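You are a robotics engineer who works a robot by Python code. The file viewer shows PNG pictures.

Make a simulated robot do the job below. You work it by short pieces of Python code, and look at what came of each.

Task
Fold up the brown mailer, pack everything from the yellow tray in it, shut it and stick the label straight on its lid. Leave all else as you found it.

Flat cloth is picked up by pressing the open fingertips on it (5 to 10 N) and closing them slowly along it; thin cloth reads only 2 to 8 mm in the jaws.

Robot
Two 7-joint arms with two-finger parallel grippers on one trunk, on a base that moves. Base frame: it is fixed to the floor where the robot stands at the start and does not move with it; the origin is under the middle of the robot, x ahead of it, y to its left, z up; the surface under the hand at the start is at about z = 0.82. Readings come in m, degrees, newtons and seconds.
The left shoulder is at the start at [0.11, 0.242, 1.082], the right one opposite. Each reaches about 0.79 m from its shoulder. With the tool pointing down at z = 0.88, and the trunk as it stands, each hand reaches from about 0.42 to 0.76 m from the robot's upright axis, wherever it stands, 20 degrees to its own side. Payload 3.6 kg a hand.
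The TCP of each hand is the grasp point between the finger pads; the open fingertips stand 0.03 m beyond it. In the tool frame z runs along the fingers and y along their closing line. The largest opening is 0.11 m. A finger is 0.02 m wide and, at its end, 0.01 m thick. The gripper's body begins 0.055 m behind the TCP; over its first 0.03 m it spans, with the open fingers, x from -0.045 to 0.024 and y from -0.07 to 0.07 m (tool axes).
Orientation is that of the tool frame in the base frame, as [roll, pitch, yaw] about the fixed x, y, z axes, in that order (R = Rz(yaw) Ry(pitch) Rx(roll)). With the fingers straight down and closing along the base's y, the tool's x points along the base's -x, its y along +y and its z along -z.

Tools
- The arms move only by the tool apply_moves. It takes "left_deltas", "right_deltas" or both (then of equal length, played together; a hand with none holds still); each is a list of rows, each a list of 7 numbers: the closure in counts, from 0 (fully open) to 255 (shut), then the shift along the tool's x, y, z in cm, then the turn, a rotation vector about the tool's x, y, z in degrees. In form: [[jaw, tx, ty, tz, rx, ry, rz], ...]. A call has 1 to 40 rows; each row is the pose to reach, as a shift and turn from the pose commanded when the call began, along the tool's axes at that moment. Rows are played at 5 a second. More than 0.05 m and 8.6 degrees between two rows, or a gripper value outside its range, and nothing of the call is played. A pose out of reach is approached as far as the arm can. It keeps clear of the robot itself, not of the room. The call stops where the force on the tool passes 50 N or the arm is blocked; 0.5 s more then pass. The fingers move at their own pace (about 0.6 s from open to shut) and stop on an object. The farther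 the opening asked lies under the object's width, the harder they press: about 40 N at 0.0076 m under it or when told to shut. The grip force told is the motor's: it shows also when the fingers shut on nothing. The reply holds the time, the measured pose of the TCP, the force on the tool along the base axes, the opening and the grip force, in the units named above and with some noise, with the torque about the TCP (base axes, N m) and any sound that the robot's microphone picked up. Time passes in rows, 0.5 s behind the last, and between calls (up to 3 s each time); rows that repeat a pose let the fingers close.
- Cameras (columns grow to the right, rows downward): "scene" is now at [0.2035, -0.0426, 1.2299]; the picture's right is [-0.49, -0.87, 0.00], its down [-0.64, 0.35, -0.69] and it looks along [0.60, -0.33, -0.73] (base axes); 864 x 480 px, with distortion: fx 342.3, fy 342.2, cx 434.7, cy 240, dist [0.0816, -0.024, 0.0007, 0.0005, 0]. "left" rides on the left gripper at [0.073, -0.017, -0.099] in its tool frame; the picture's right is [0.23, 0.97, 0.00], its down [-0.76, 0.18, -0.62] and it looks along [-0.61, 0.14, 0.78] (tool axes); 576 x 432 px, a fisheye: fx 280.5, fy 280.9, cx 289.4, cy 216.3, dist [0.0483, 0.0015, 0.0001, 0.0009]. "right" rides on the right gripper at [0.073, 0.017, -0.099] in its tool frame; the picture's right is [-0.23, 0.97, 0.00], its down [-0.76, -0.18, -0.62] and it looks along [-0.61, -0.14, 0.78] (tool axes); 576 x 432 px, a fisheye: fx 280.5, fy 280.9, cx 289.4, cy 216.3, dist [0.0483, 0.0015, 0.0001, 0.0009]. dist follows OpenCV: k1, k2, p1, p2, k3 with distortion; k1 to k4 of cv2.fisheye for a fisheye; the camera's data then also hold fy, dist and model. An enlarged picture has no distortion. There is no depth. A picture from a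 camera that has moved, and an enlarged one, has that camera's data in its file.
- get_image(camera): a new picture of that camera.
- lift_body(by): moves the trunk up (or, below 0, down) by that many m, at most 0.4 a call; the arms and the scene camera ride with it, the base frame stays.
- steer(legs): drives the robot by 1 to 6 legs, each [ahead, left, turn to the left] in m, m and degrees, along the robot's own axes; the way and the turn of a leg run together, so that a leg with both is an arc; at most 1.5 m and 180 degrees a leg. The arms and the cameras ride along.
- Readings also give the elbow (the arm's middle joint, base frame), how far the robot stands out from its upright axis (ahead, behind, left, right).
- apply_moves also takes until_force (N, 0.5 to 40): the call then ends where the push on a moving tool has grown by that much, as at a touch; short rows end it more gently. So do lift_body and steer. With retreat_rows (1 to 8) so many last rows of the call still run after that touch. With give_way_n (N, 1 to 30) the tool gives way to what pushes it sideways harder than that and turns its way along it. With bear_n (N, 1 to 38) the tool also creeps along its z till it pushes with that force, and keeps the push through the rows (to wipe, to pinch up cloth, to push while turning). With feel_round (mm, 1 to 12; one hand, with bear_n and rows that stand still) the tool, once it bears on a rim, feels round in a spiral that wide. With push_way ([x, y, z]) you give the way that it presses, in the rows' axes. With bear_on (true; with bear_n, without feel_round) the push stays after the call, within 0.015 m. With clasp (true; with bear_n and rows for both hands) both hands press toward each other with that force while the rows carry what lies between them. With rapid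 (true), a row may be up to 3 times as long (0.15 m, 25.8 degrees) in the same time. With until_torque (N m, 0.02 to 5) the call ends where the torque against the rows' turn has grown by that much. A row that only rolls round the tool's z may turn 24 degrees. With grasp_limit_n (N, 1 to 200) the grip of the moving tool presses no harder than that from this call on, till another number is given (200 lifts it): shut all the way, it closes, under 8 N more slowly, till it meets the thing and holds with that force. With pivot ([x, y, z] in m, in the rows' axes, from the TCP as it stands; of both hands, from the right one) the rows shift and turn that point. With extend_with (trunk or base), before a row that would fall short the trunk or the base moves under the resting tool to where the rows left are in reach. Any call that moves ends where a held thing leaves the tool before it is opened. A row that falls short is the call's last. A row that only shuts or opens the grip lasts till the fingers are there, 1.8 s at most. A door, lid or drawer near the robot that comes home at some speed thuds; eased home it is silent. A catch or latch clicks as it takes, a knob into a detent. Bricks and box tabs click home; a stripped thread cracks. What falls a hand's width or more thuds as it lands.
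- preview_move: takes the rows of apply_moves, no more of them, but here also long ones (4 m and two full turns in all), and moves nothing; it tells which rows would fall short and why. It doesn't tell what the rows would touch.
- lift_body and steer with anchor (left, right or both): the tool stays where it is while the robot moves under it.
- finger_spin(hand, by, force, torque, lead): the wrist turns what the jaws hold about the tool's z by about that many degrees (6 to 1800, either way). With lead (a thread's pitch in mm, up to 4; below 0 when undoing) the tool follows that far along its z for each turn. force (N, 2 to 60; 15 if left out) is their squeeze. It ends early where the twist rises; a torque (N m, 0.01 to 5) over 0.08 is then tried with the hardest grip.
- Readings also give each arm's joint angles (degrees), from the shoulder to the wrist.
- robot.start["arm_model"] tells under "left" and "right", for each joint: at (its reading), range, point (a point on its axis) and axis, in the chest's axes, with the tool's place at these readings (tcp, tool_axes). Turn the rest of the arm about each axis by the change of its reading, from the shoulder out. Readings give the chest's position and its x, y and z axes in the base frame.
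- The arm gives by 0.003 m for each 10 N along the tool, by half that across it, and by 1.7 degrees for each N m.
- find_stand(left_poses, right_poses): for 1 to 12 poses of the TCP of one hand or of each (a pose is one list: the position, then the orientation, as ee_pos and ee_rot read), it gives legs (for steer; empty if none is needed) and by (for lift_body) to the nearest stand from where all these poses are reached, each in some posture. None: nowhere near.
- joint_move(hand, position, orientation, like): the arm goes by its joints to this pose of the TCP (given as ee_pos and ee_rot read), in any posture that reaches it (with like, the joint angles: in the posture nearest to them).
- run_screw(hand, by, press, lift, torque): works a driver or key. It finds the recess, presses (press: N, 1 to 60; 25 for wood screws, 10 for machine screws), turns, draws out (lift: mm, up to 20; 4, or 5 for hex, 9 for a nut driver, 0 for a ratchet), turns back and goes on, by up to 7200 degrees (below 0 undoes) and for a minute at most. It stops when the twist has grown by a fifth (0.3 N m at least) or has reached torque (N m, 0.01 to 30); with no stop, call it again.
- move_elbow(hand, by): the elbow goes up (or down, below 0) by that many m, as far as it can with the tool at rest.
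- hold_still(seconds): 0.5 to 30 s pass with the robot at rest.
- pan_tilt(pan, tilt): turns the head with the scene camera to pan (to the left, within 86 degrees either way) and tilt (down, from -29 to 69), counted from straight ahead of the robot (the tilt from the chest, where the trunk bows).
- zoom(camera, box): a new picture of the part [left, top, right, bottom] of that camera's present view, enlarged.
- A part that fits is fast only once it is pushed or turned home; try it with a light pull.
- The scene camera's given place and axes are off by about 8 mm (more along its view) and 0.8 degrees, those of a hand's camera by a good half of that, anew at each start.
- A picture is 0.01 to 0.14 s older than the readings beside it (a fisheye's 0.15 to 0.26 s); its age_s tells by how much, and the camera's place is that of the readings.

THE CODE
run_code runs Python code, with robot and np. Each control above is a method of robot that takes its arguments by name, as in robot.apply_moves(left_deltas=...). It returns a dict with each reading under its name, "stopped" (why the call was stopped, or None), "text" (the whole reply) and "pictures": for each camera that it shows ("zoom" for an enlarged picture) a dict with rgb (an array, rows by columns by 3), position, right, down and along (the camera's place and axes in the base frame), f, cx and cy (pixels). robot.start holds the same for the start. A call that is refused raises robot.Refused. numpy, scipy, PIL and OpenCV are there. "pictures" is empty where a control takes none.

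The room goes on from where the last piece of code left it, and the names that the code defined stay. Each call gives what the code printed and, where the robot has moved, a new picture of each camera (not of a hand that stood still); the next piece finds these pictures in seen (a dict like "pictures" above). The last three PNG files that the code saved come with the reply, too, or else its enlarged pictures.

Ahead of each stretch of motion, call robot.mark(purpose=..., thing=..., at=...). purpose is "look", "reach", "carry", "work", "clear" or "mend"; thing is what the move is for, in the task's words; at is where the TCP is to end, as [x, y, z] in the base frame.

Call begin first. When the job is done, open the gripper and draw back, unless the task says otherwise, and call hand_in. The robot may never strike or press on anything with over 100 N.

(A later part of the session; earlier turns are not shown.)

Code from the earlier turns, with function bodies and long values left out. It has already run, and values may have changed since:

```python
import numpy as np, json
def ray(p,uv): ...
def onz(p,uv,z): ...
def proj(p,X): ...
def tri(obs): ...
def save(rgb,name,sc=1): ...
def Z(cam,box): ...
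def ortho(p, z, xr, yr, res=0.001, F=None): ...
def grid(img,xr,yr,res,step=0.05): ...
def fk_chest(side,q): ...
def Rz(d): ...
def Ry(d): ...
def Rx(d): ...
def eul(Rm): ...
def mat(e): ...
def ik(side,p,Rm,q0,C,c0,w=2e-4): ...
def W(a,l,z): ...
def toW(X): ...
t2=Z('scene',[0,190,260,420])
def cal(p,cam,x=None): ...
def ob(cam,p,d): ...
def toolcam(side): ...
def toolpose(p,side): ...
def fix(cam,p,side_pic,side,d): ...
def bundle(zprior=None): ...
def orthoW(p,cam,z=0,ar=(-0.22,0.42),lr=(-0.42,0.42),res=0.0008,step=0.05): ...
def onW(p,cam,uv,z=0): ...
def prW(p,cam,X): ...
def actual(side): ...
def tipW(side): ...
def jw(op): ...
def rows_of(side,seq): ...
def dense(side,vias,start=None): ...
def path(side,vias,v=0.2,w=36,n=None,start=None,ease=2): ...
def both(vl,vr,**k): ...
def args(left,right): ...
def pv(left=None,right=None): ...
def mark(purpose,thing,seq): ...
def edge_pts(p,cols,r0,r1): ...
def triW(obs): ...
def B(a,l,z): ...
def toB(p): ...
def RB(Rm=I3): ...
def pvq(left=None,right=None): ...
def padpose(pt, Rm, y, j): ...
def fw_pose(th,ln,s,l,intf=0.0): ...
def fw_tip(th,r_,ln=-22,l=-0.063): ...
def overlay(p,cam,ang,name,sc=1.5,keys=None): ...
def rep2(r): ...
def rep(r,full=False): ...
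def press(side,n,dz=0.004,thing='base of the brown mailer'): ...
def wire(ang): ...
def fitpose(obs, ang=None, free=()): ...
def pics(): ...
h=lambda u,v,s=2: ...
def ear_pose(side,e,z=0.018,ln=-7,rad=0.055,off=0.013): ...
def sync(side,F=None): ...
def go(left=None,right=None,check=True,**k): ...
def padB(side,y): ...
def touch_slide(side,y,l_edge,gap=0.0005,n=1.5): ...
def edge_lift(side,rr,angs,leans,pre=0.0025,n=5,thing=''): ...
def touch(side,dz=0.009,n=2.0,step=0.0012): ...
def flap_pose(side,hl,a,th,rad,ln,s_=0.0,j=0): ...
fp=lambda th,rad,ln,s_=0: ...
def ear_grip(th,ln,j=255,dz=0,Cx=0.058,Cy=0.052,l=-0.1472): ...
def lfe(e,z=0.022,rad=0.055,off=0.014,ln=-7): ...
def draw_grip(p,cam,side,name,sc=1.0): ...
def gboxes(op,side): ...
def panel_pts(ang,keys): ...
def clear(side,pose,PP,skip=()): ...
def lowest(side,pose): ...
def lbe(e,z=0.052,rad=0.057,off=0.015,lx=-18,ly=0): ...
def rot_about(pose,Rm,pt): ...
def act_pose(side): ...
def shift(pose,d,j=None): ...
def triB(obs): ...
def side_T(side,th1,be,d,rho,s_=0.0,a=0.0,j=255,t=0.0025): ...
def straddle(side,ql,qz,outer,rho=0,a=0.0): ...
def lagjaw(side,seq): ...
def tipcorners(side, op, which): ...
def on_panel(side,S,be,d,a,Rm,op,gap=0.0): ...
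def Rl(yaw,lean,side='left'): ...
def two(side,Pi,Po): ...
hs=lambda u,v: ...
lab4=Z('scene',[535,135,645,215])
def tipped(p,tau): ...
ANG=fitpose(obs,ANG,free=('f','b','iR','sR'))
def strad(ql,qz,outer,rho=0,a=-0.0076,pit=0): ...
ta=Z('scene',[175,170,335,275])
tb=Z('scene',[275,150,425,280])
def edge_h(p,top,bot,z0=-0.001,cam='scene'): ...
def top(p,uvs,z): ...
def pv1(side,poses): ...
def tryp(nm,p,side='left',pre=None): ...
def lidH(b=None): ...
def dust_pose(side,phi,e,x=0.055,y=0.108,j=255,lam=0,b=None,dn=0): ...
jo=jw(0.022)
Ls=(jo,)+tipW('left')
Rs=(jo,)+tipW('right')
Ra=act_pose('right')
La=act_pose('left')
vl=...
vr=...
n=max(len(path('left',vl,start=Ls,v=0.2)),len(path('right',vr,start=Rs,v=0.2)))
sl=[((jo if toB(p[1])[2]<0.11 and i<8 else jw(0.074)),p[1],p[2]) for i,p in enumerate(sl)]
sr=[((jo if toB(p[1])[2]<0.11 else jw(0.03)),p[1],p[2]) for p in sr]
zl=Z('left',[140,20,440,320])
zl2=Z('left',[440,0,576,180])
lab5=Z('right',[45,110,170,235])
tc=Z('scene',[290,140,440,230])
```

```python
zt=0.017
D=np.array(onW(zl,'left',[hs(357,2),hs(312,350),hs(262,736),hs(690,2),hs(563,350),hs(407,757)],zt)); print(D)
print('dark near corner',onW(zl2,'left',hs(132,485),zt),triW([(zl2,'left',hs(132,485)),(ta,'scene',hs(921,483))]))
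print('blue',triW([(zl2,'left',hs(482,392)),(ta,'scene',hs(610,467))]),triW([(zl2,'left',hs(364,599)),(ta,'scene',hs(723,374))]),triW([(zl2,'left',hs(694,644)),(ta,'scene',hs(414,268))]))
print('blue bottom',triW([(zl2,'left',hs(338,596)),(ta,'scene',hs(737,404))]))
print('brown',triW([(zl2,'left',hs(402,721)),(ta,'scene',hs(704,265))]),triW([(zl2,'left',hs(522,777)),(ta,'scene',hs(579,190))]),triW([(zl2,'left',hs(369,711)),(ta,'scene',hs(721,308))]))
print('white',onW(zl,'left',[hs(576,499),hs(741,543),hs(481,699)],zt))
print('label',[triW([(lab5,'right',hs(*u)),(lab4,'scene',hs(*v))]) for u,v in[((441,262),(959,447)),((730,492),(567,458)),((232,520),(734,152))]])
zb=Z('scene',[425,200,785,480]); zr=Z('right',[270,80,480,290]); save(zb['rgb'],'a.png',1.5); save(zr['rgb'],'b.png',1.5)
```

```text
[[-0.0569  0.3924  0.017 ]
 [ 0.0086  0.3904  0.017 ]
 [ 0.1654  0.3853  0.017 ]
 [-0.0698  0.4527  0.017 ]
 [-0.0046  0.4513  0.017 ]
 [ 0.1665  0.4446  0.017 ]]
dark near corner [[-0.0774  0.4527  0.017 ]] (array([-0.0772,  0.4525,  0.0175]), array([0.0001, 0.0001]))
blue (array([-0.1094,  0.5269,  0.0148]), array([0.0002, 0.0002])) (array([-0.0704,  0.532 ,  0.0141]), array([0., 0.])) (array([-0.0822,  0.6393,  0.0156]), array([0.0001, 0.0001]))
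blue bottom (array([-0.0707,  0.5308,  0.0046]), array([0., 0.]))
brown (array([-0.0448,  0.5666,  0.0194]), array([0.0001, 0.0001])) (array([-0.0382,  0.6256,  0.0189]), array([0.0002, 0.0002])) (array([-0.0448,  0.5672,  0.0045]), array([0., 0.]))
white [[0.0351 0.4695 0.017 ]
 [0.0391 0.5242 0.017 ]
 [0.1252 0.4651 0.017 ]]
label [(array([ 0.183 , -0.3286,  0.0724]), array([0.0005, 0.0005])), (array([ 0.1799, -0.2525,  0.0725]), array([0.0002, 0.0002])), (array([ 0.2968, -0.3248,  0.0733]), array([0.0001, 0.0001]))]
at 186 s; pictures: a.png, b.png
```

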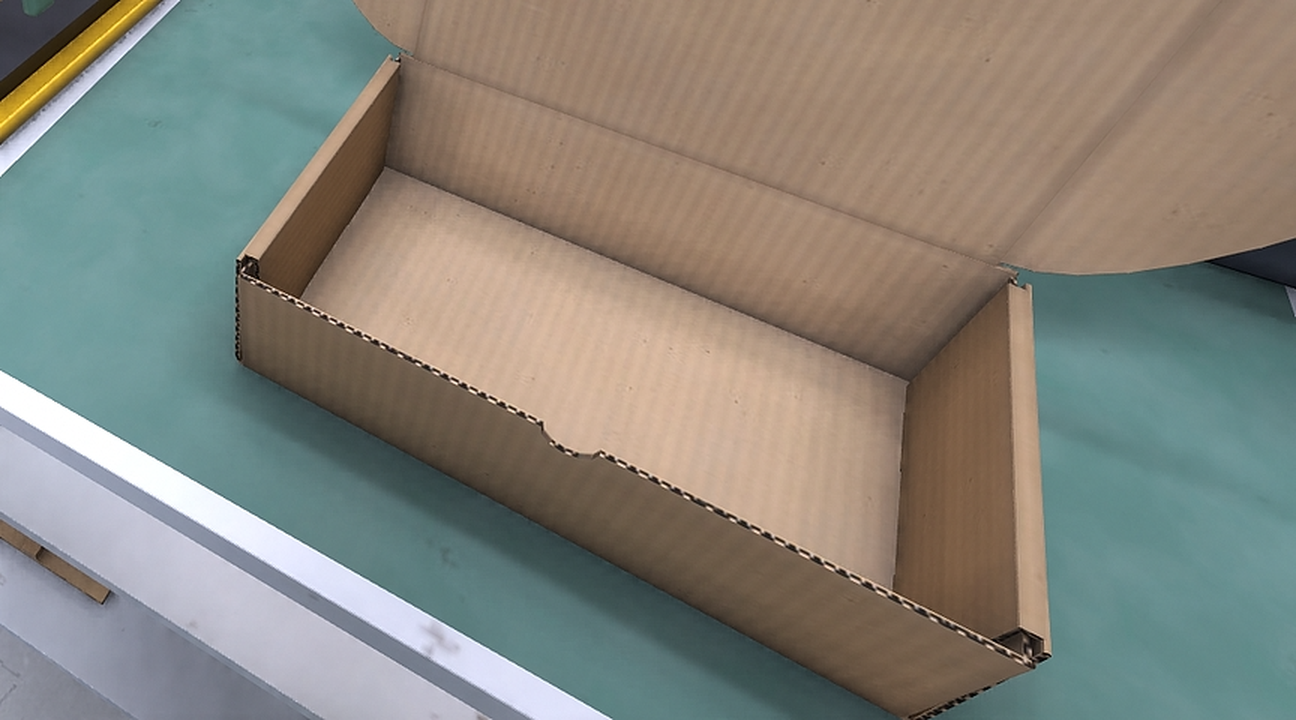

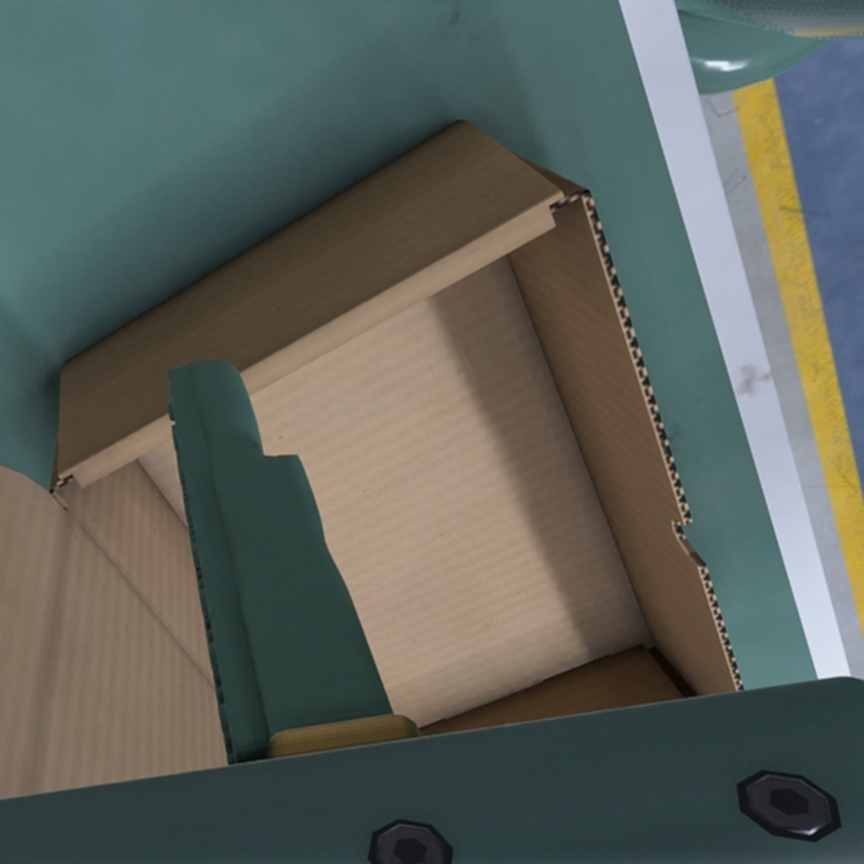

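```python
ANG.update(sR=90,iR=180)
obs=[(zr,'right',hs(460,121),'sR',0),(zr,'right',hs(63,366),'sR',1),(zr,'right',hs(586,193),'f',3),(zr,'right',hs(652,646),'base',1),
     (zb,'scene',hs(1031,664),'f',3),(zb,'scene',hs(243,275),'f',2),(zb,'scene',hs(238,359),'sL',0),(zb,'scene',hs(1016,274),'b',3),(zb,'scene',hs(400,56),'b',2),(zb,'scene',hs(1048,656),'sR',3),(zb,'scene',hs(1029,287),'sR',2),(zb,'scene',hs(390,58),'sL',2)]
ANG=fitpose(obs,ANG,free=('f','b'))
print(triB([(zr,'right',hs(586,193)),(zb,'scene',hs(1031,664))]),triB([(zr,'right',hs(678,524)),(zb,'scene',hs(598,453))]))
print(toB(onW(zb,'scene',[hs(385,167),hs(907,379)],0.001)))
```

```text
fit [-0.0305  0.0115 -1.7696 86.2186 86.7654] res mm [ 1.6  0.2 -0.8 -0.1 -0.1  1.2  2.3  0.7  2.1  0.7 -3.5 -2.5 -2.1  0.   3.3  0.1 -1.1 -2.4  0.8 -0.6  2.  -1.6 -0.6 -2.6]
(array([-0.0886, -0.1458,  0.0812]), array([0.0007, 0.0007])) (array([-0.0875, -0.0116,  0.0787]), array([0.0002, 0.0002]))
[[ 0.0793  0.1397  0.    ]
 [ 0.0814 -0.1394  0.    ]]
at 186 s; pictures: none, as the robot has not moved
```

```python
def obj_pts(c,ang,L,Wd,z0,Hh):
    g=np.array([[x,y,z] for x in np.linspace(-L/2,L/2,13) for y in np.linspace(-Wd/2,Wd/2,4) for z in(0,Hh)])
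    return g@Rz(ang).T+[c[0],c[1],z0]
def carry_clear(G,pts,seq,keys=('dL','lid','b','f','sL','iL','sR','iR','tuck','dR')):
    PP=panel_pts(ANG,keys); loc=(pts-G[1])@G[2]; out=[]
    from scipy.spatial import cKDTree
    for p in seq:
        X=np.array([toB(x) for x in loc@p[2].T+p[1]]); T=cKDTree(X)
        d=min((T.query(Pk)[0].min(),k) for k,Pk in PP.items())
        out.append((round(d[0]*1000),d[1],clear('left',p,PP)[0]))
    return out
G=(jw(0.074),np.array([0.025,0.420,0.0065]),Rz(-1.9)); Gc=(255,G[1],G[2])
down=path('left',[G],v=0.09,ease=1.5)
Pl=(255,B(0.008,0.019,0.0035),RB(Rz(-90)))
vias=[(255,G[1]+[-0.002,0,0.035],Rz(-4)),(255,np.array([-0.012,0.385,0.11]),Rz(-32)),(255,np.array([-0.035,0.30,0.125]),Rz(-70)),(255,np.array([-0.03,0.13,0.125]),Rz(-90)),shift(Pl,[0,0.004,0.10]),shift(Pl,[0,0,0.04]),Pl]
car=path('left',vias,start=Gc,v=0.19,w=38,ease=2.5)
for p,c in zip(car,carry_clear(G,obj_pts((0.044,0.4194),-1.9,0.244,0.06,0.0035,0.015),car)): print(np.round(p[1],3),c)
mark('reach','dark board in the yellow tray',down)
r=go(left=down+[G,Gc,Gc])
```

```text
[0.025 0.42  0.014] (208, 'dL', (140.2, 'body', 'dL'))
[0.024 0.42  0.036] (196, 'dL', (140.1, 'body', 'dL'))
[0.018 0.417 0.06 ] (175, 'dL', (138.2, 'body', 'dL'))
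[0.008 0.409 0.082] (144, 'dL', (135.5, 'body', 'dL'))
[-0.004  0.397  0.1  ] (108, 'dL', (135.4, 'body', 'dL'))
[-0.012  0.384  0.11 ] (74, 'dL', (129.6, 'box', 'dL'))
[-0.018  0.371  0.115] (46, 'dL', (123.4, 'box', 'dL'))
[-0.025  0.356  0.119] (27, 'dL', (119.1, 'box', 'dL'))
[-0.03   0.339  0.122] (19, 'dL', (109.9, 'box', 'dL'))
[-0.033  0.321  0.124] (7, 'dL', (94.0, 'box', 'dL'))
[-0.035  0.302  0.125] (21, 'dL', (79.9, 'box', 'dL'))
[-0.035  0.268  0.125] (31, 'lid', (57.7, 'body', 'dL'))
[-0.034  0.231  0.125] (38, 'iL', (41.0, 'body', 'dL'))
[-0.033  0.194  0.125] (38, 'sL', (39.5, 'body', 'dL'))
[-0.031  0.157  0.125] (38, 'sL', (38.1, 'body', 'lid'))
[-0.029  0.121  0.125] (38, 'sL', (36.6, 'body', 'lid'))
[-0.027  0.084  0.121] (35, 'sL', (32.4, 'body', 'lid'))
[-0.023  0.049  0.114] (27, 'iL', (27.7, 'body', 'lid'))
[-0.022  0.032  0.085] (20, 'iL', (24.5, 'body', 'lid'))
[-0.022  0.03   0.049] (21, 'iL', (22.5, 'body', 'lid'))
[-0.022  0.03   0.019] (21, 'iR', (20.8, 'body', 'lid'))
[-0.022  0.03   0.005] (21, 'iR', (20.1, 'body', 'lid'))
[-0.022  0.03   0.005] (21, 'iR', (20.1, 'body', 'lid'))
t=188.7 stopped=None
 l tcp[0.0234 0.421  0.0352] tip[0.0233 0.421  0.0052] F[0.3 1.  0. ] T[0.02 0.04 0.03] op 0.0594 gf 27.4 elb[-0.25  0.5   0.26] q[ 106   62  -98   84  122 -101   51]
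 r tcp[-0.0108 -0.2158  0.2508] tip[-0.0106 -0.2157  0.2208] F[0.2 0.5 0.6] T[-0.01  0.01 -0.01] op 0.0307 gf 0.1 elb[-0.19 -0.43  0.35] q[ 125   40  -84   93  158 -136   39]
 >> left joints allow a turn about the tool's z of: [230.0, -130.0] | stops so far: 1, the hardest at 51 N
   mean left [-0.04  0.05 -0.09]
   mean right [ 0.06 -0.08  0.04]
   box tip left [0.0411 0.411  0.0042] planned [0.0429 0.4101 0.0055] rot err [ 0.   0.3 -0.1]
at 189 s; pictures: scene, left
```

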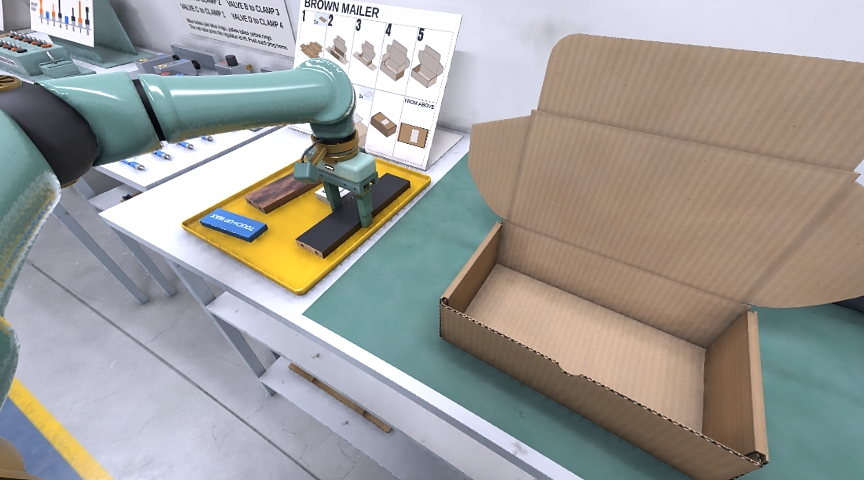

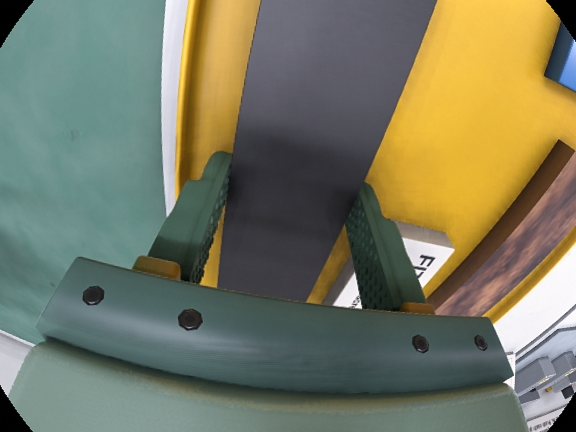

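```python
Pl=(255,B(0.008,0.020,0.003),RB(Rz(-90)))
vias=[(255,G[1]+[-0.003,0,0.035],Rz(-4)),(255,np.array([-0.025,0.405,0.11]),Rz(-35)),(255,np.array([-0.05,0.345,0.125]),Rz(-72)),(255,np.array([-0.04,0.16,0.125]),Rz(-90)),shift(Pl,[0,0.004,0.10]),shift(Pl,[0,0,0.04]),Pl]
car=path('left',vias,start=Gc,v=0.19,w=38,ease=2.5)
cc=carry_clear(G,obj_pts((0.044,0.4194),-1.9,0.244,0.06,0.0035,0.015),car); print([c[:2] for c in cc])
assert min(c[0] for c in cc)>=18
mark('carry','dark board from the yellow tray',car)
r=go(left=car+[Pl])
zb=Z('scene',[425,200,785,480]); save(zb['rgb'],'a.png',1.5)
```

```text
[(208, 'dL'), (196, 'dL'), (176, 'dL'), (149, 'dL'), (118, 'dL'), (91, 'dL'), (71, 'dL'), (60, 'dL'), (55, 'dL'), (43, 'dL'), (43, 'dL'), (39, 'sL'), (38, 'iL'), (38, 'sL'), (38, 'sL'), (38, 'sL'), (37, 'sL'), (33, 'iL'), (26, 'iL'), (19, 'iL'), (20, 'iL'), (21, 'iL'), (21, 'iL'), (21, 'iL')]
t=193.8 stopped=None
 l tcp[-0.0233  0.032   0.0341] tip[-0.0234  0.0319  0.0041] F[-0.3  0.1 -1.6] T[ 0.08 -0.01  0.  ] op 0.0594 gf 27.9 elb[-0.12  0.3   0.24] q[ 100   18  -91   93  120 -106   18]
 r tcp[-0.0109 -0.216   0.2508] tip[-0.0107 -0.216   0.2208] F[ 0.2 -0.3 -0.6] T[-0.   -0.02 -0.03] op 0.0307 gf 0.0 elb[-0.19 -0.43  0.35] q[ 124   40  -84   93  157 -136   39]
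 >> left joints allow a turn about the tool's z of: [220.0, -190.0] | stops so far: 1, the hardest at 51 N
   mean left [ 0.12 -0.12 -1.21]
   mean right [-0.07  0.03  0.15]
   box tip left [0.0065 0.0207 0.0031] planned [0.008 0.02  0.003] rot err [-0.1  0.2  0.3]
at 194 s; pictures: scene, left, a.png
```

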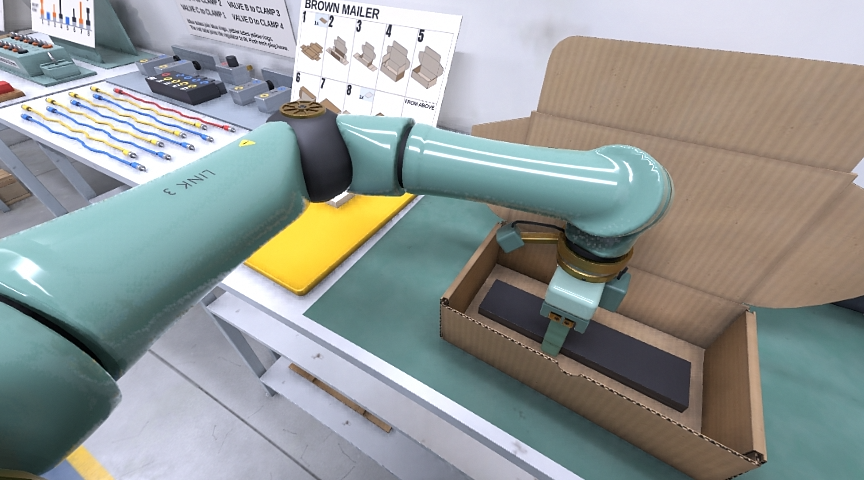

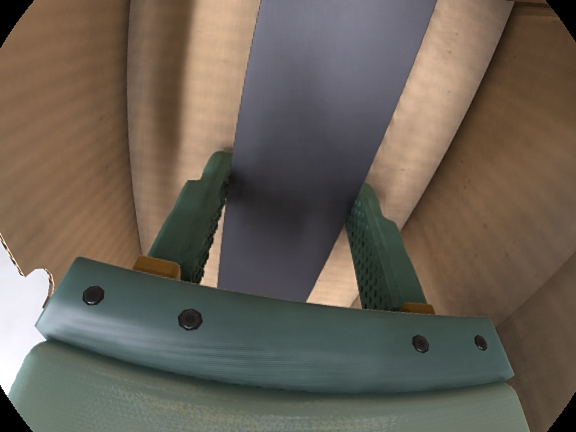

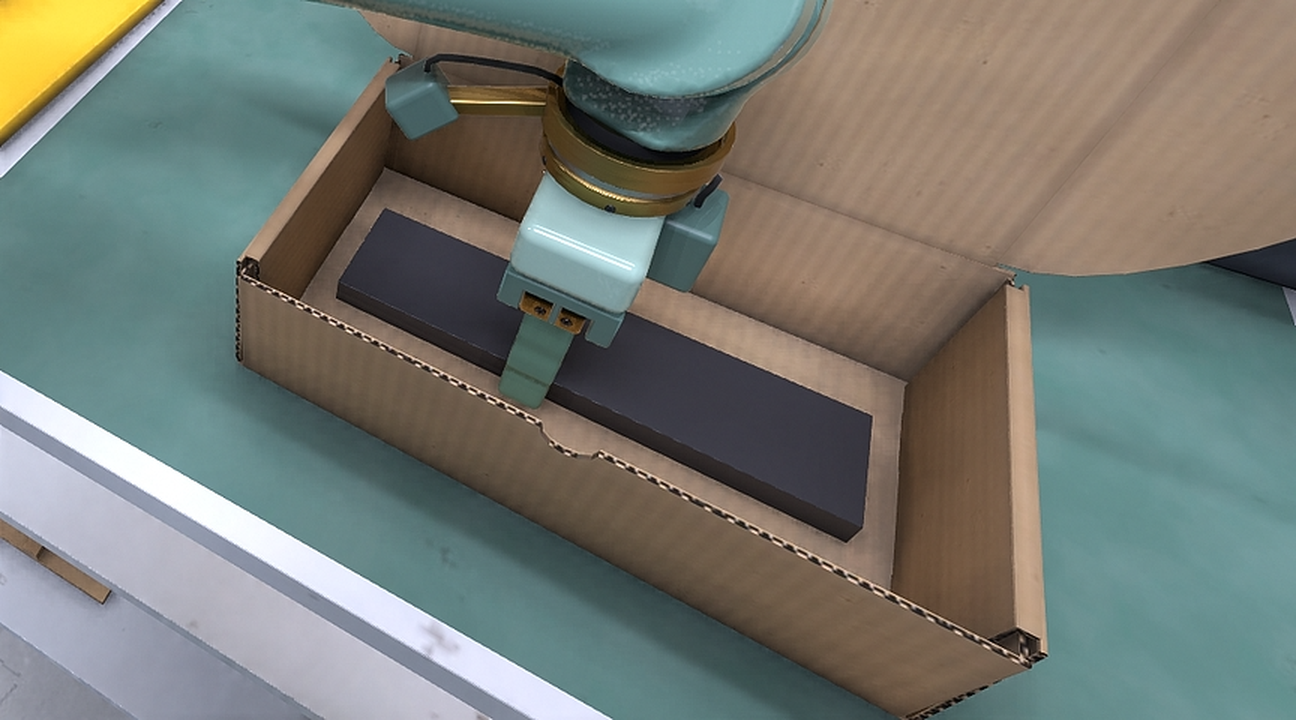

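```python
jo=jw(0.076)
P0=shift(Pl,[0,0,-0.0017]); P1=(jo,P0[1],P0[2])
seq0=[P0,P1,P1]
G2=(jo,np.array([0.061,0.5853,0.0075]),Rz(-6)); G2c=(255,G2[1],G2[2])
vias=[shift(P1,[0,0,0.05]),shift(P1,[-0.004,0.012,0.105]),(jo,np.array([-0.03,0.18,0.13]),Rz(-72)),(jo,np.array([0.0,0.40,0.12]),Rz(-35)),(jo,G2[1]+[-0.004,-0.012,0.075],Rz(-8)),(jo,G2[1]+[0,0,0.035],G2[2]),G2]
seq=path('left',vias,start=P1,v=0.21,w=38,ease=2.5)
PP=panel_pts(ANG,('dL','lid','b','f','sL','iL','tuck')); print([clear('left',p,PP)[0] for p in seq[:14]],len(seq))
mark('clear','dark board from the yellow tray',seq0); r=go(left=seq0)
mark('reach','brown board in the yellow tray',seq); r=go(left=seq+[G2])
zl=Z('left',[140,60,460,320]); save(zl['rgb'],'a.png',1.5)
```

```text
[(20.5, 'body', 'lid'), (21.8, 'body', 'lid'), (25.0, 'body', 'lid'), (30.0, 'body', 'lid'), (31.6, 'body', 'lid'), (33.4, 'body', 'lid'), (34.8, 'body', 'dL'), (35.3, 'body', 'dL'), (49.2, 'box', 'dL'), (66.7, 'box', 'dL'), (94.0, 'box', 'dL'), (117.4, 'box', 'dL'), (150.3, 'box', 'dL'), (179.3, 'body', 'dL')] 21
t=194.7 stopped=None
 l tcp[-0.0222  0.0318  0.0323] tip[-0.0223  0.0318  0.0023] F[ 0.6 -0.2  0.3] T[-0.01  0.02  0.  ] op 0.0763 gf 0.1 elb[-0.12  0.3   0.24] q[ 100   17  -91   93  120 -106   18]
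 r tcp[-0.0118 -0.2153  0.2496] tip[-0.0116 -0.2152  0.2196] F[-0.   0.3  0. ] T[-0.01 -0.03  0.01] op 0.0307 gf 0.1 elb[-0.19 -0.43  0.35] q[ 124   40  -84   93  157 -136   39]
 >> left joints allow a turn about the tool's z of: [220.0, -190.0] | stops so far: 1, the hardest at 51 N
   mean left [-0.22  0.03  0.1 ]
   mean right [-0.31  0.14  0.24]
   box tip left [0.0076 0.0206 0.0013] planned [0.008  0.02   0.0013] rot err [-0.1  0.3  0.3]
t=199.2 stopped=None
 l tcp[0.0594 0.5874 0.0363] tip[0.0594 0.5875 0.0063] F[-0.   0.1  0.2] T[-0.04 -0.01  0.  ] op 0.0763 gf 0.0 elb[-0.2   0.46  0.25] q[ 101   49  -92   27  125 -104    5]
 r tcp[-0.0119 -0.2151  0.2498] tip[-0.0117 -0.2151  0.2198] F[-0.8  0.1  0.5] T[-0.03 -0.01  0.02] op 0.0307 gf 0.1 elb[-0.19 -0.43  0.35] q[ 124   40  -84   93  157 -136   39]
 >> left joints allow a turn about the tool's z of: [180.0, -170.0] | stops so far: 1, the hardest at 51 N
   mean left [ 0.53  0.19 -0.29]
   mean right [-0.2   0.36 -0.14]
   box tip left [0.0722 0.5785 0.0053] planned [0.0738 0.5764 0.0065] rot err [ 0.1 -0.   0. ]
at 199 s; pictures: scene, left, a.png
```

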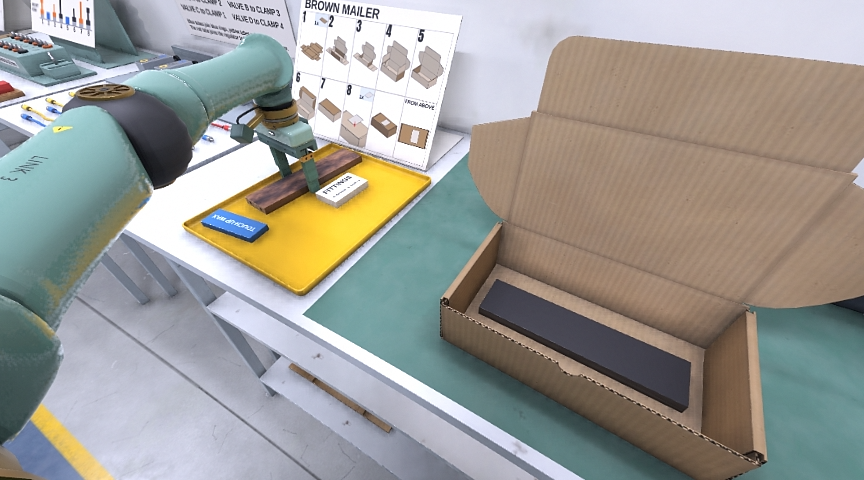

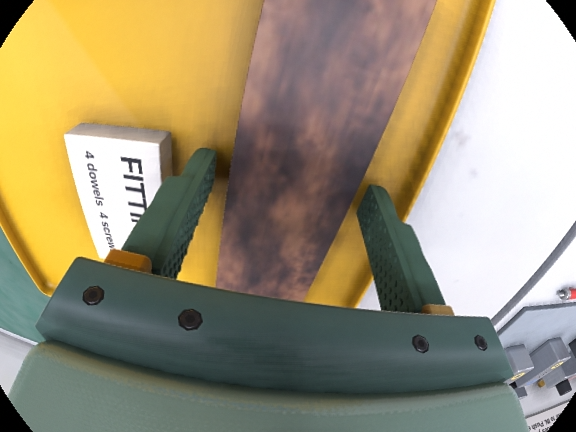

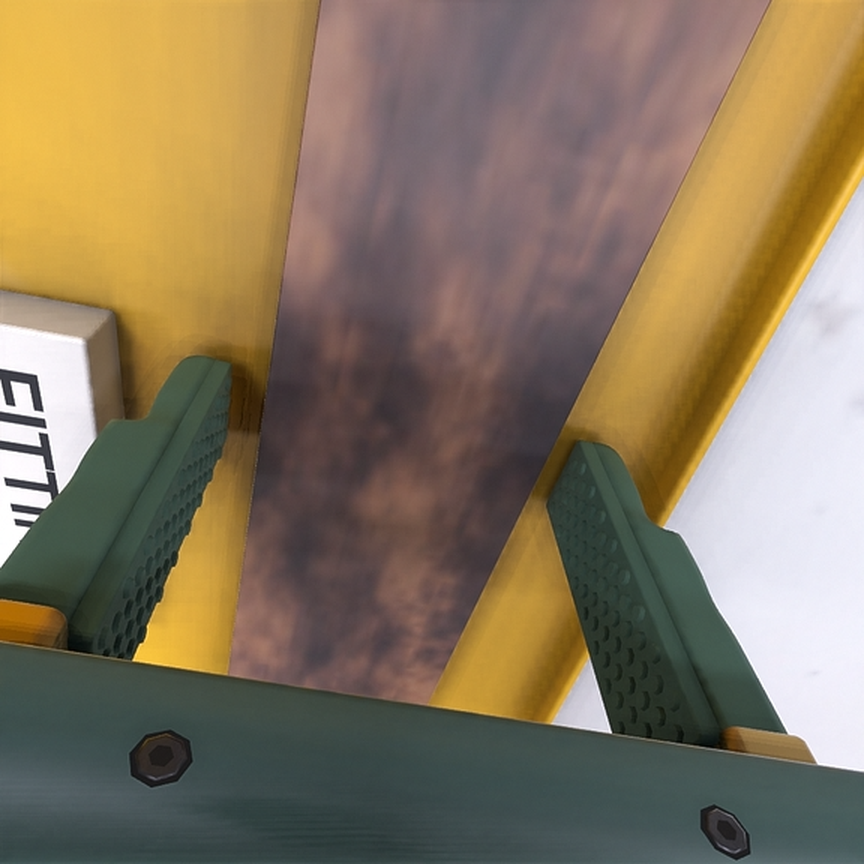

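```python
zp=Z('scene',[285,60,445,170]); save(zp['rgb'],'a.png',1.5)
Lp=seen['left']; print('white',onW(Lp,'left',[[65,135],[160,141]],0.018))
Pl2=(255,B(0.008,0.0205,0.0172),RB(Rz(-90)))
vias=[(255,G2[1]+[-0.004,-0.002,0.035],Rz(-8)),(255,np.array([0.005,0.52,0.105]),Rz(-32)),(255,np.array([-0.045,0.37,0.125]),Rz(-72)),(255,np.array([-0.04,0.16,0.125]),Rz(-90)),shift(Pl2,[0,0.004,0.088]),shift(Pl2,[0,0,0.035]),Pl2]
car=path('left',vias,start=G2c,v=0.2,w=38,ease=2.5)
cc=carry_clear(G2,obj_pts((0.080,0.5833),-6,0.244,0.06,0.0035,0.015),car); print([c[:2] for c in cc])
assert min(c[0] for c in cc)>=18
mark('reach','brown board in the yellow tray',[G2c]); r=go(left=[G2c,G2c])
assert 0.055<r['left_opening']<0.063
mark('carry','brown board from the yellow tray',car)
r=go(left=car+[Pl2])
zb=Z('scene',[425,200,785,480]); save(zb['rgb'],'b.png',1.5)
```

```text
white [[0.0361 0.472  0.018 ]
 [0.0374 0.5253 0.018 ]]
[(355, 'dL'), (344, 'dL'), (315, 'dL'), (267, 'dL'), (217, 'dL'), (176, 'dL'), (136, 'dL'), (104, 'dL'), (84, 'dL'), (58, 'dL'), (44, 'dL'), (37, 'sL'), (37, 'iL'), (37, 'iL'), (37, 'iL'), (37, 'iL'), (35, 'iL'), (30, 'iL'), (24, 'iL'), (20, 'iL'), (20, 'iL'), (20, 'iL'), (20, 'iL')]
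t=200.4 stopped=None
 l tcp[0.0597 0.5866 0.0374] tip[0.0597 0.5866 0.0074] F[0.1 1.1 0. ] T[-0.   -0.02 -0.01] op 0.0596 gf 27.3 elb[-0.19  0.45  0.25] q[ 101   48  -92   26  125 -104    5]
 r tcp[-0.0118 -0.215   0.2497] tip[-0.0116 -0.2149  0.2197] F[ 0.1 -0.1 -0.2] T[ 0.01  0.   -0.04] op 0.0307 gf 0.0 elb[-0.19 -0.43  0.35] q[ 124   40  -84   93  157 -136   39]
 >> left joints allow a turn about the tool's z of: [180.0, -170.0] | stops so far: 1, the hardest at 51 N
   mean left [-0.31 -0.08  0.06]
   mean right [-0.24  0.05  0.11]
   box tip left [0.0724 0.5777 0.0064] planned [0.0738 0.5764 0.0065] rot err [ 0.1  0.1 -0.1]
t=205.3 stopped=None
 l tcp[-0.0219  0.0324  0.0505] tip[-0.022   0.0324  0.0205] F[ 0.7 -0.1  1.2] T[-0.07 -0.09  0.01] op 0.0596 gf 26.7 elb[-0.12  0.31  0.26] q[ 104   17  -93   93  123 -105   17]
 r tcp[-0.0119 -0.2157  0.2493] tip[-0.0117 -0.2157  0.2193] F[ 0.9 -0.2 -0.1] T[ 0.03  0.   -0.03] op 0.0307 gf 0.2 elb[-0.19 -0.43  0.35] q[ 124   41  -84   93  157 -136   39]
 >> left joints allow a turn about the tool's z of: [220.0, -200.0] | stops so far: 1, the hardest at 51 N
   mean left [-0.36  0.29  0.55]
   mean right [-0.28 -0.12  0.39]
   box tip left [0.0078 0.0212 0.0195] planned [0.008  0.0205 0.0172] rot err [0.  0.2 0.1]
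at 205 s; pictures: scene, left, a.png, b.png
```

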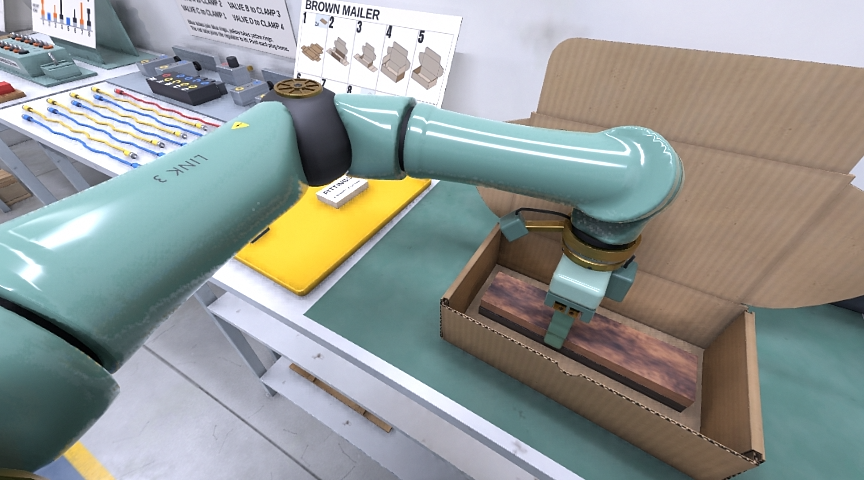

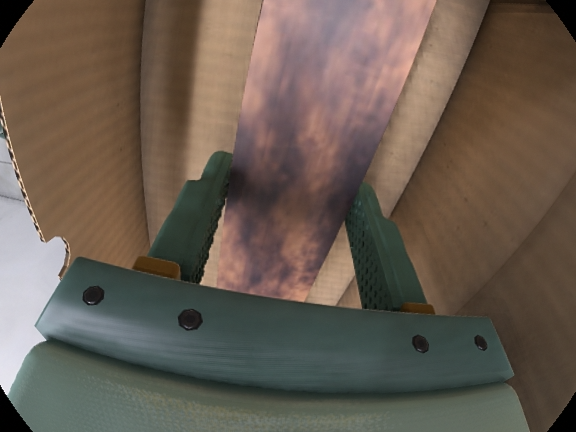

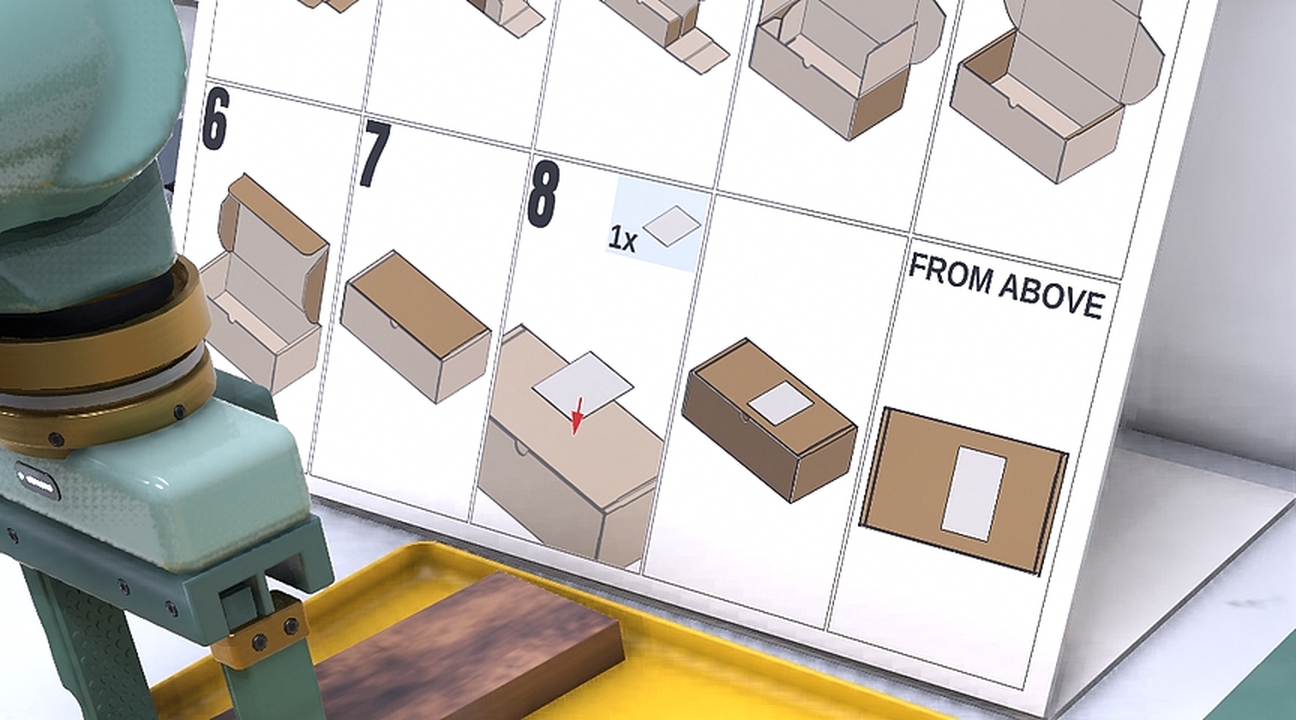

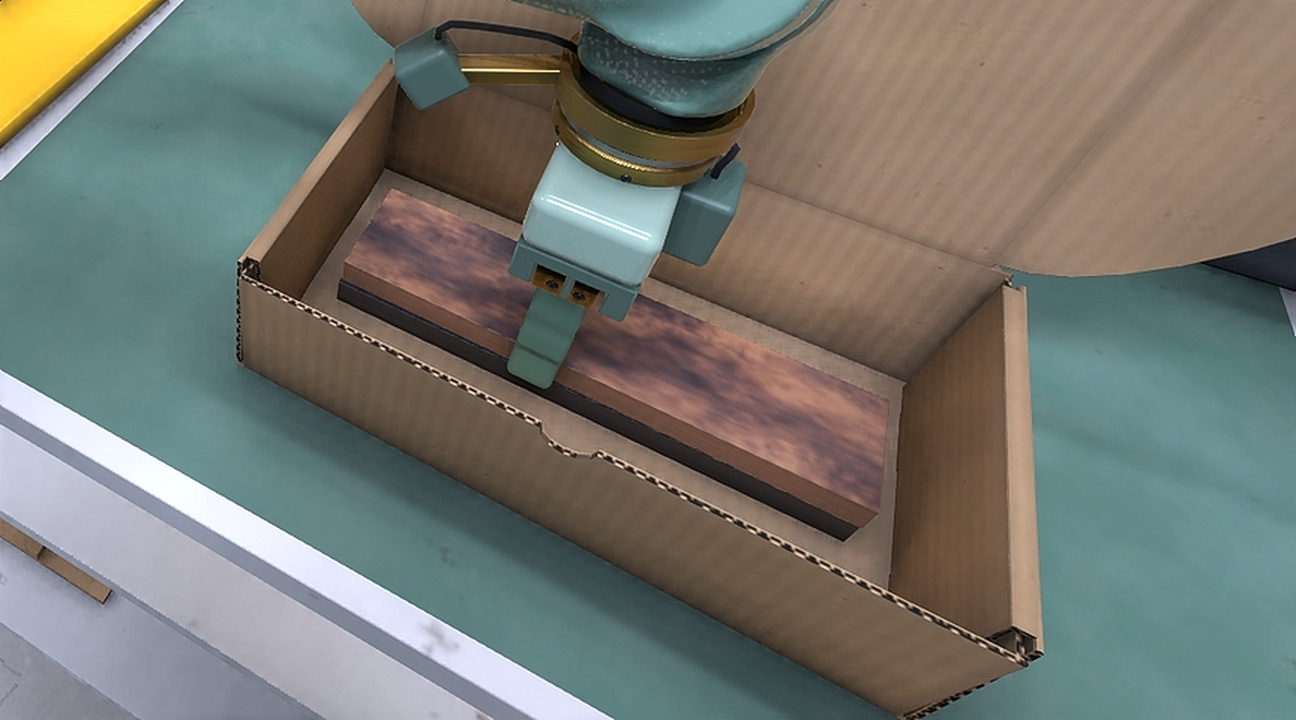

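```python
jo=jw(0.073)
P1=(jo,Pl2[1],Pl2[2]); seq0=[P1,P1]
G3=(jo,np.array([0.0815,0.4945,0.0075]),Rz(-3.4)); G3c=(255,G3[1],G3[2])
vias=[shift(P1,[0,0,0.04]),shift(P1,[-0.004,0.012,0.09]),(jo,np.array([-0.03,0.17,0.128]),Rz(-70)),(jo,np.array([0.015,0.36,0.115]),Rz(-33)),(jo,G3[1]+[-0.006,-0.012,0.07],Rz(-6)),(jo,G3[1]+[0,0,0.033],G3[2]),G3]
seq=path('left',vias,start=P1,v=0.21,w=38,ease=2.5)
print([clear('left',p,PP)[0][0] for p in seq[:14]],len(seq))
mark('clear','brown board from the yellow tray',seq0); r=go(left=seq0)
mark('reach','FITTINGS box in the yellow tray',seq); r=go(left=seq+[G3])
zb=Z('scene',[425,200,785,480]); save(zb['rgb'],'b.png',1.2)
```

```text
[21.2, 22.7, 26.9, 30.3, 32.1, 34.0, 34.9, 33.1, 42.0, 63.2, 78.4, 105.5, 128.3, 159.3] 19
t=206.1 stopped=None
 l tcp[-0.0212  0.0306  0.0497] tip[-0.0213  0.0306  0.0197] F[-0.3  0.8 -0.2] T[-0.01 -0.01 -0.02] op 0.0737 gf 0.0 elb[-0.12  0.31  0.26] q[ 104   17  -93   93  123 -105   17]
 r tcp[-0.0118 -0.2156  0.2493] tip[-0.0116 -0.2156  0.2193] F[-0.1 -0.3  0.2] T[-0.02 -0.01  0.02] op 0.0307 gf 0.0 elb[-0.19 -0.43  0.35] q[ 124   41  -84   93  157 -136   39]
 >> left joints allow a turn about the tool's z of: [220.0, -200.0] | stops so far: 1, the hardest at 51 N
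   mean left [-0.22 -0.39  0.32]
   mean right [ 0.2  -0.28 -0.18]
   box tip left [0.0086 0.0195 0.0187] planned [0.008  0.0205 0.0172] rot err [0.1 0.3 0.4]
t=210.2 stopped=None
 l tcp[0.0807 0.4943 0.0364] tip[0.0807 0.4945 0.0064] F[ 0.1 -0.2 -0.1] T[-0.02  0.02  0.04] op 0.0737 gf 0.0 elb[-0.2   0.46  0.26] q[ 105   51 -100   50  126 -100   27]
 r tcp[-0.0118 -0.2154  0.2494] tip[-0.0116 -0.2153  0.2194] F[ 0.5 -0.3 -0.2] T[0.02 0.04 0.02] op 0.0307 gf 0.0 elb[-0.19 -0.43  0.35] q[ 124   41  -84   93  157 -136   39]
 >> left joints allow a turn about the tool's z of: [200.0, -160.0] | stops so far: 1, the hardest at 51 N
   mean left [ 0.11  0.22 -0.6 ]
   mean right [ 0.01  0.15 -0.05]
   box tip left [0.0962 0.4862 0.0054] planned [0.0971 0.4863 0.0065] rot err [ 0.3 -0.   0.2]
at 210 s; pictures: scene, left, b.png
```

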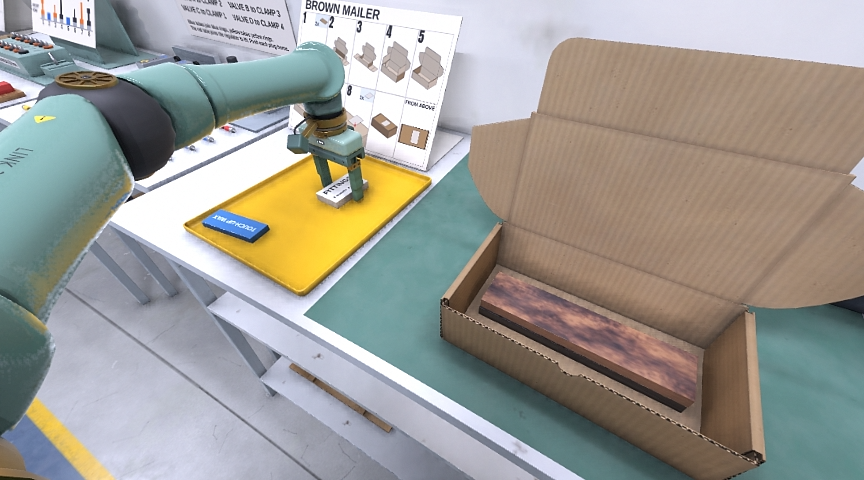

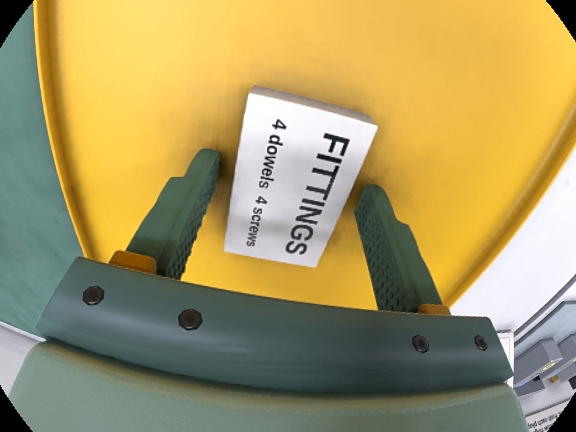

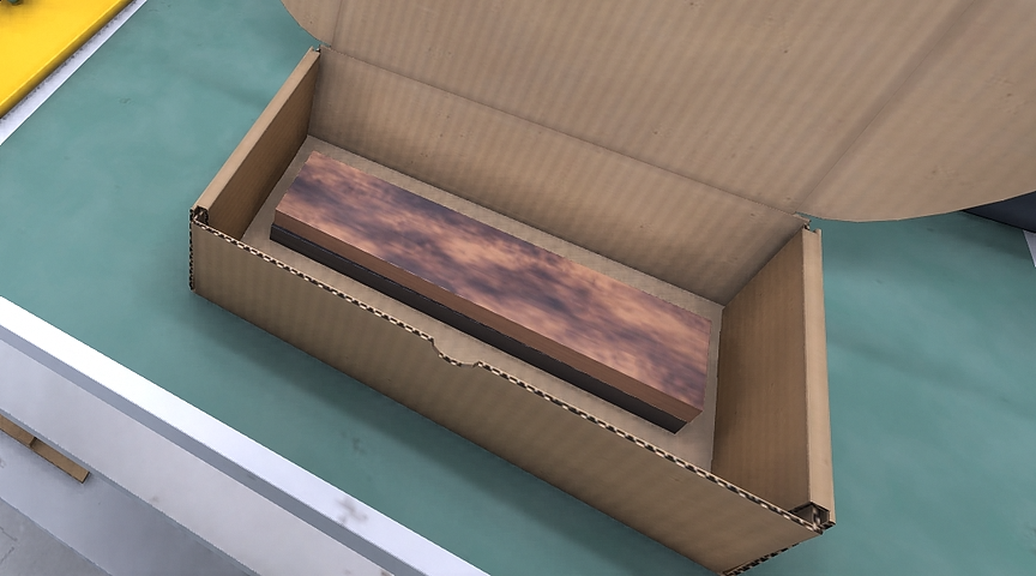

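```python
print('rim floor edge',onW(zl2,'left',[hs(400,75),hs(600,185),hs(800,320)],0.0035),'rim top',onW(zl2,'left',[hs(600,35),hs(800,175)],0.016))
Pl3=(255,B(0.008,-0.058,0.0322),RB(Rz(-90)))
vias=[(255,G3[1]+[-0.004,-0.003,0.035],Rz(-6)),(255,np.array([0.02,0.41,0.105]),Rz(-30)),(255,np.array([-0.032,0.24,0.125]),Rz(-66)),(255,np.array([-0.032,0.06,0.122]),Rz(-88)),shift(Pl3,[0,0.006,0.06]),shift(Pl3,[0,0,0.025]),Pl3]
car=path('left',vias,start=G3c,v=0.21,w=38,ease=2.5)
cc=carry_clear(G3,obj_pts((0.082,0.495),-3.4,0.09,0.055,0.0035,0.015),car); print([(c[0],c[2][0]) for c in cc])
assert min(c[0] for c in cc)>=18
mark('reach','FITTINGS box in the yellow tray',[G3c]); r=go(left=[G3c,G3c],grasp_limit_n=20)
assert 0.05<r['left_opening']<0.058
mark('carry','FITTINGS box from the yellow tray',car)
r=go(left=car+[Pl3])
zb=Z('scene',[425,200,785,480]); save(zb['rgb'],'b.png',1.2)
```

```text
rim floor edge [[-0.1434  0.4805  0.0035]
 [-0.1424  0.5323  0.0035]
 [-0.1388  0.5987  0.0035]] rim top [[-0.1467  0.5069  0.016 ]
 [-0.1445  0.5604  0.016 ]]
[(278, 214.1), (265, 211.2), (239, 195.3), (201, 169.7), (164, 146.4), (134, 128.8), (109, 106.3), (92, 91.7), (69, 68.7), (54, 55.7), (37, 38.1), (37, 36.9), (36, 36.2), (36, 36.0), (60, 36.1), (59, 33.0), (54, 28.0), (42, 24.2), (40, 22.5), (40, 21.6), (40, 21.6)]
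t=211.7 stopped=None
 l tcp[0.0801 0.4945 0.0364] tip[0.0801 0.4945 0.0064] F[ 0.7 -0.7 -0.1] T[ 0.01 -0.03  0.01] op 0.0539 gf 18.7 elb[-0.21  0.46  0.26] q[ 105   51  -99   50  127 -100   27]
 r tcp[-0.0119 -0.2153  0.2494] tip[-0.0117 -0.2153  0.2194] F[-0.3  0.4 -0.3] T[-0.01 -0.    0.01] op 0.0307 gf 0.0 elb[-0.19 -0.43  0.35] q[ 124   41  -84   93  157 -136   39]
 >> left joints allow a turn about the tool's z of: [200.0, -160.0] | stops so far: 1, the hardest at 51 N
   mean left [ 0.05 -0.03  0.08]
   mean right [-0.07  0.32 -0.18]
   box tip left [0.0957 0.4862 0.0054] planned [0.0971 0.4863 0.0065] rot err [-0.   0.   0.3]
t=216.2 stopped=None
 l tcp[-0.0246 -0.0461  0.0661] tip[-0.0247 -0.0462  0.0361] F[-0.5  0.6  6.5] T[0.05 0.02 0.04] op 0.0539 gf 18.7 elb[-0.11  0.23  0.27] q[ 107    4  -94   82  126 -105   19]
 r tcp[-0.0122 -0.2156  0.2495] tip[-0.012  -0.2156  0.2195] F[0.5 0.2 0. ] T[-0.    0.03  0.  ] op 0.0307 gf 0.1 elb[-0.19 -0.43  0.35] q[ 124   41  -84   93  158 -136   39]
 >> left joints allow a turn about the tool's z of: [220.0, -190.0] | stops so far: 1, the hardest at 51 N
   mean left [0.34 0.16 3.61]
   mean right [-0.39  0.1  -0.62]
   box tip left [ 0.0076 -0.0574  0.0351] planned [ 0.008  -0.058   0.0322] rot err [-0.1  0.2 -0.2]
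at 216 s; pictures: scene, left, b.png
```

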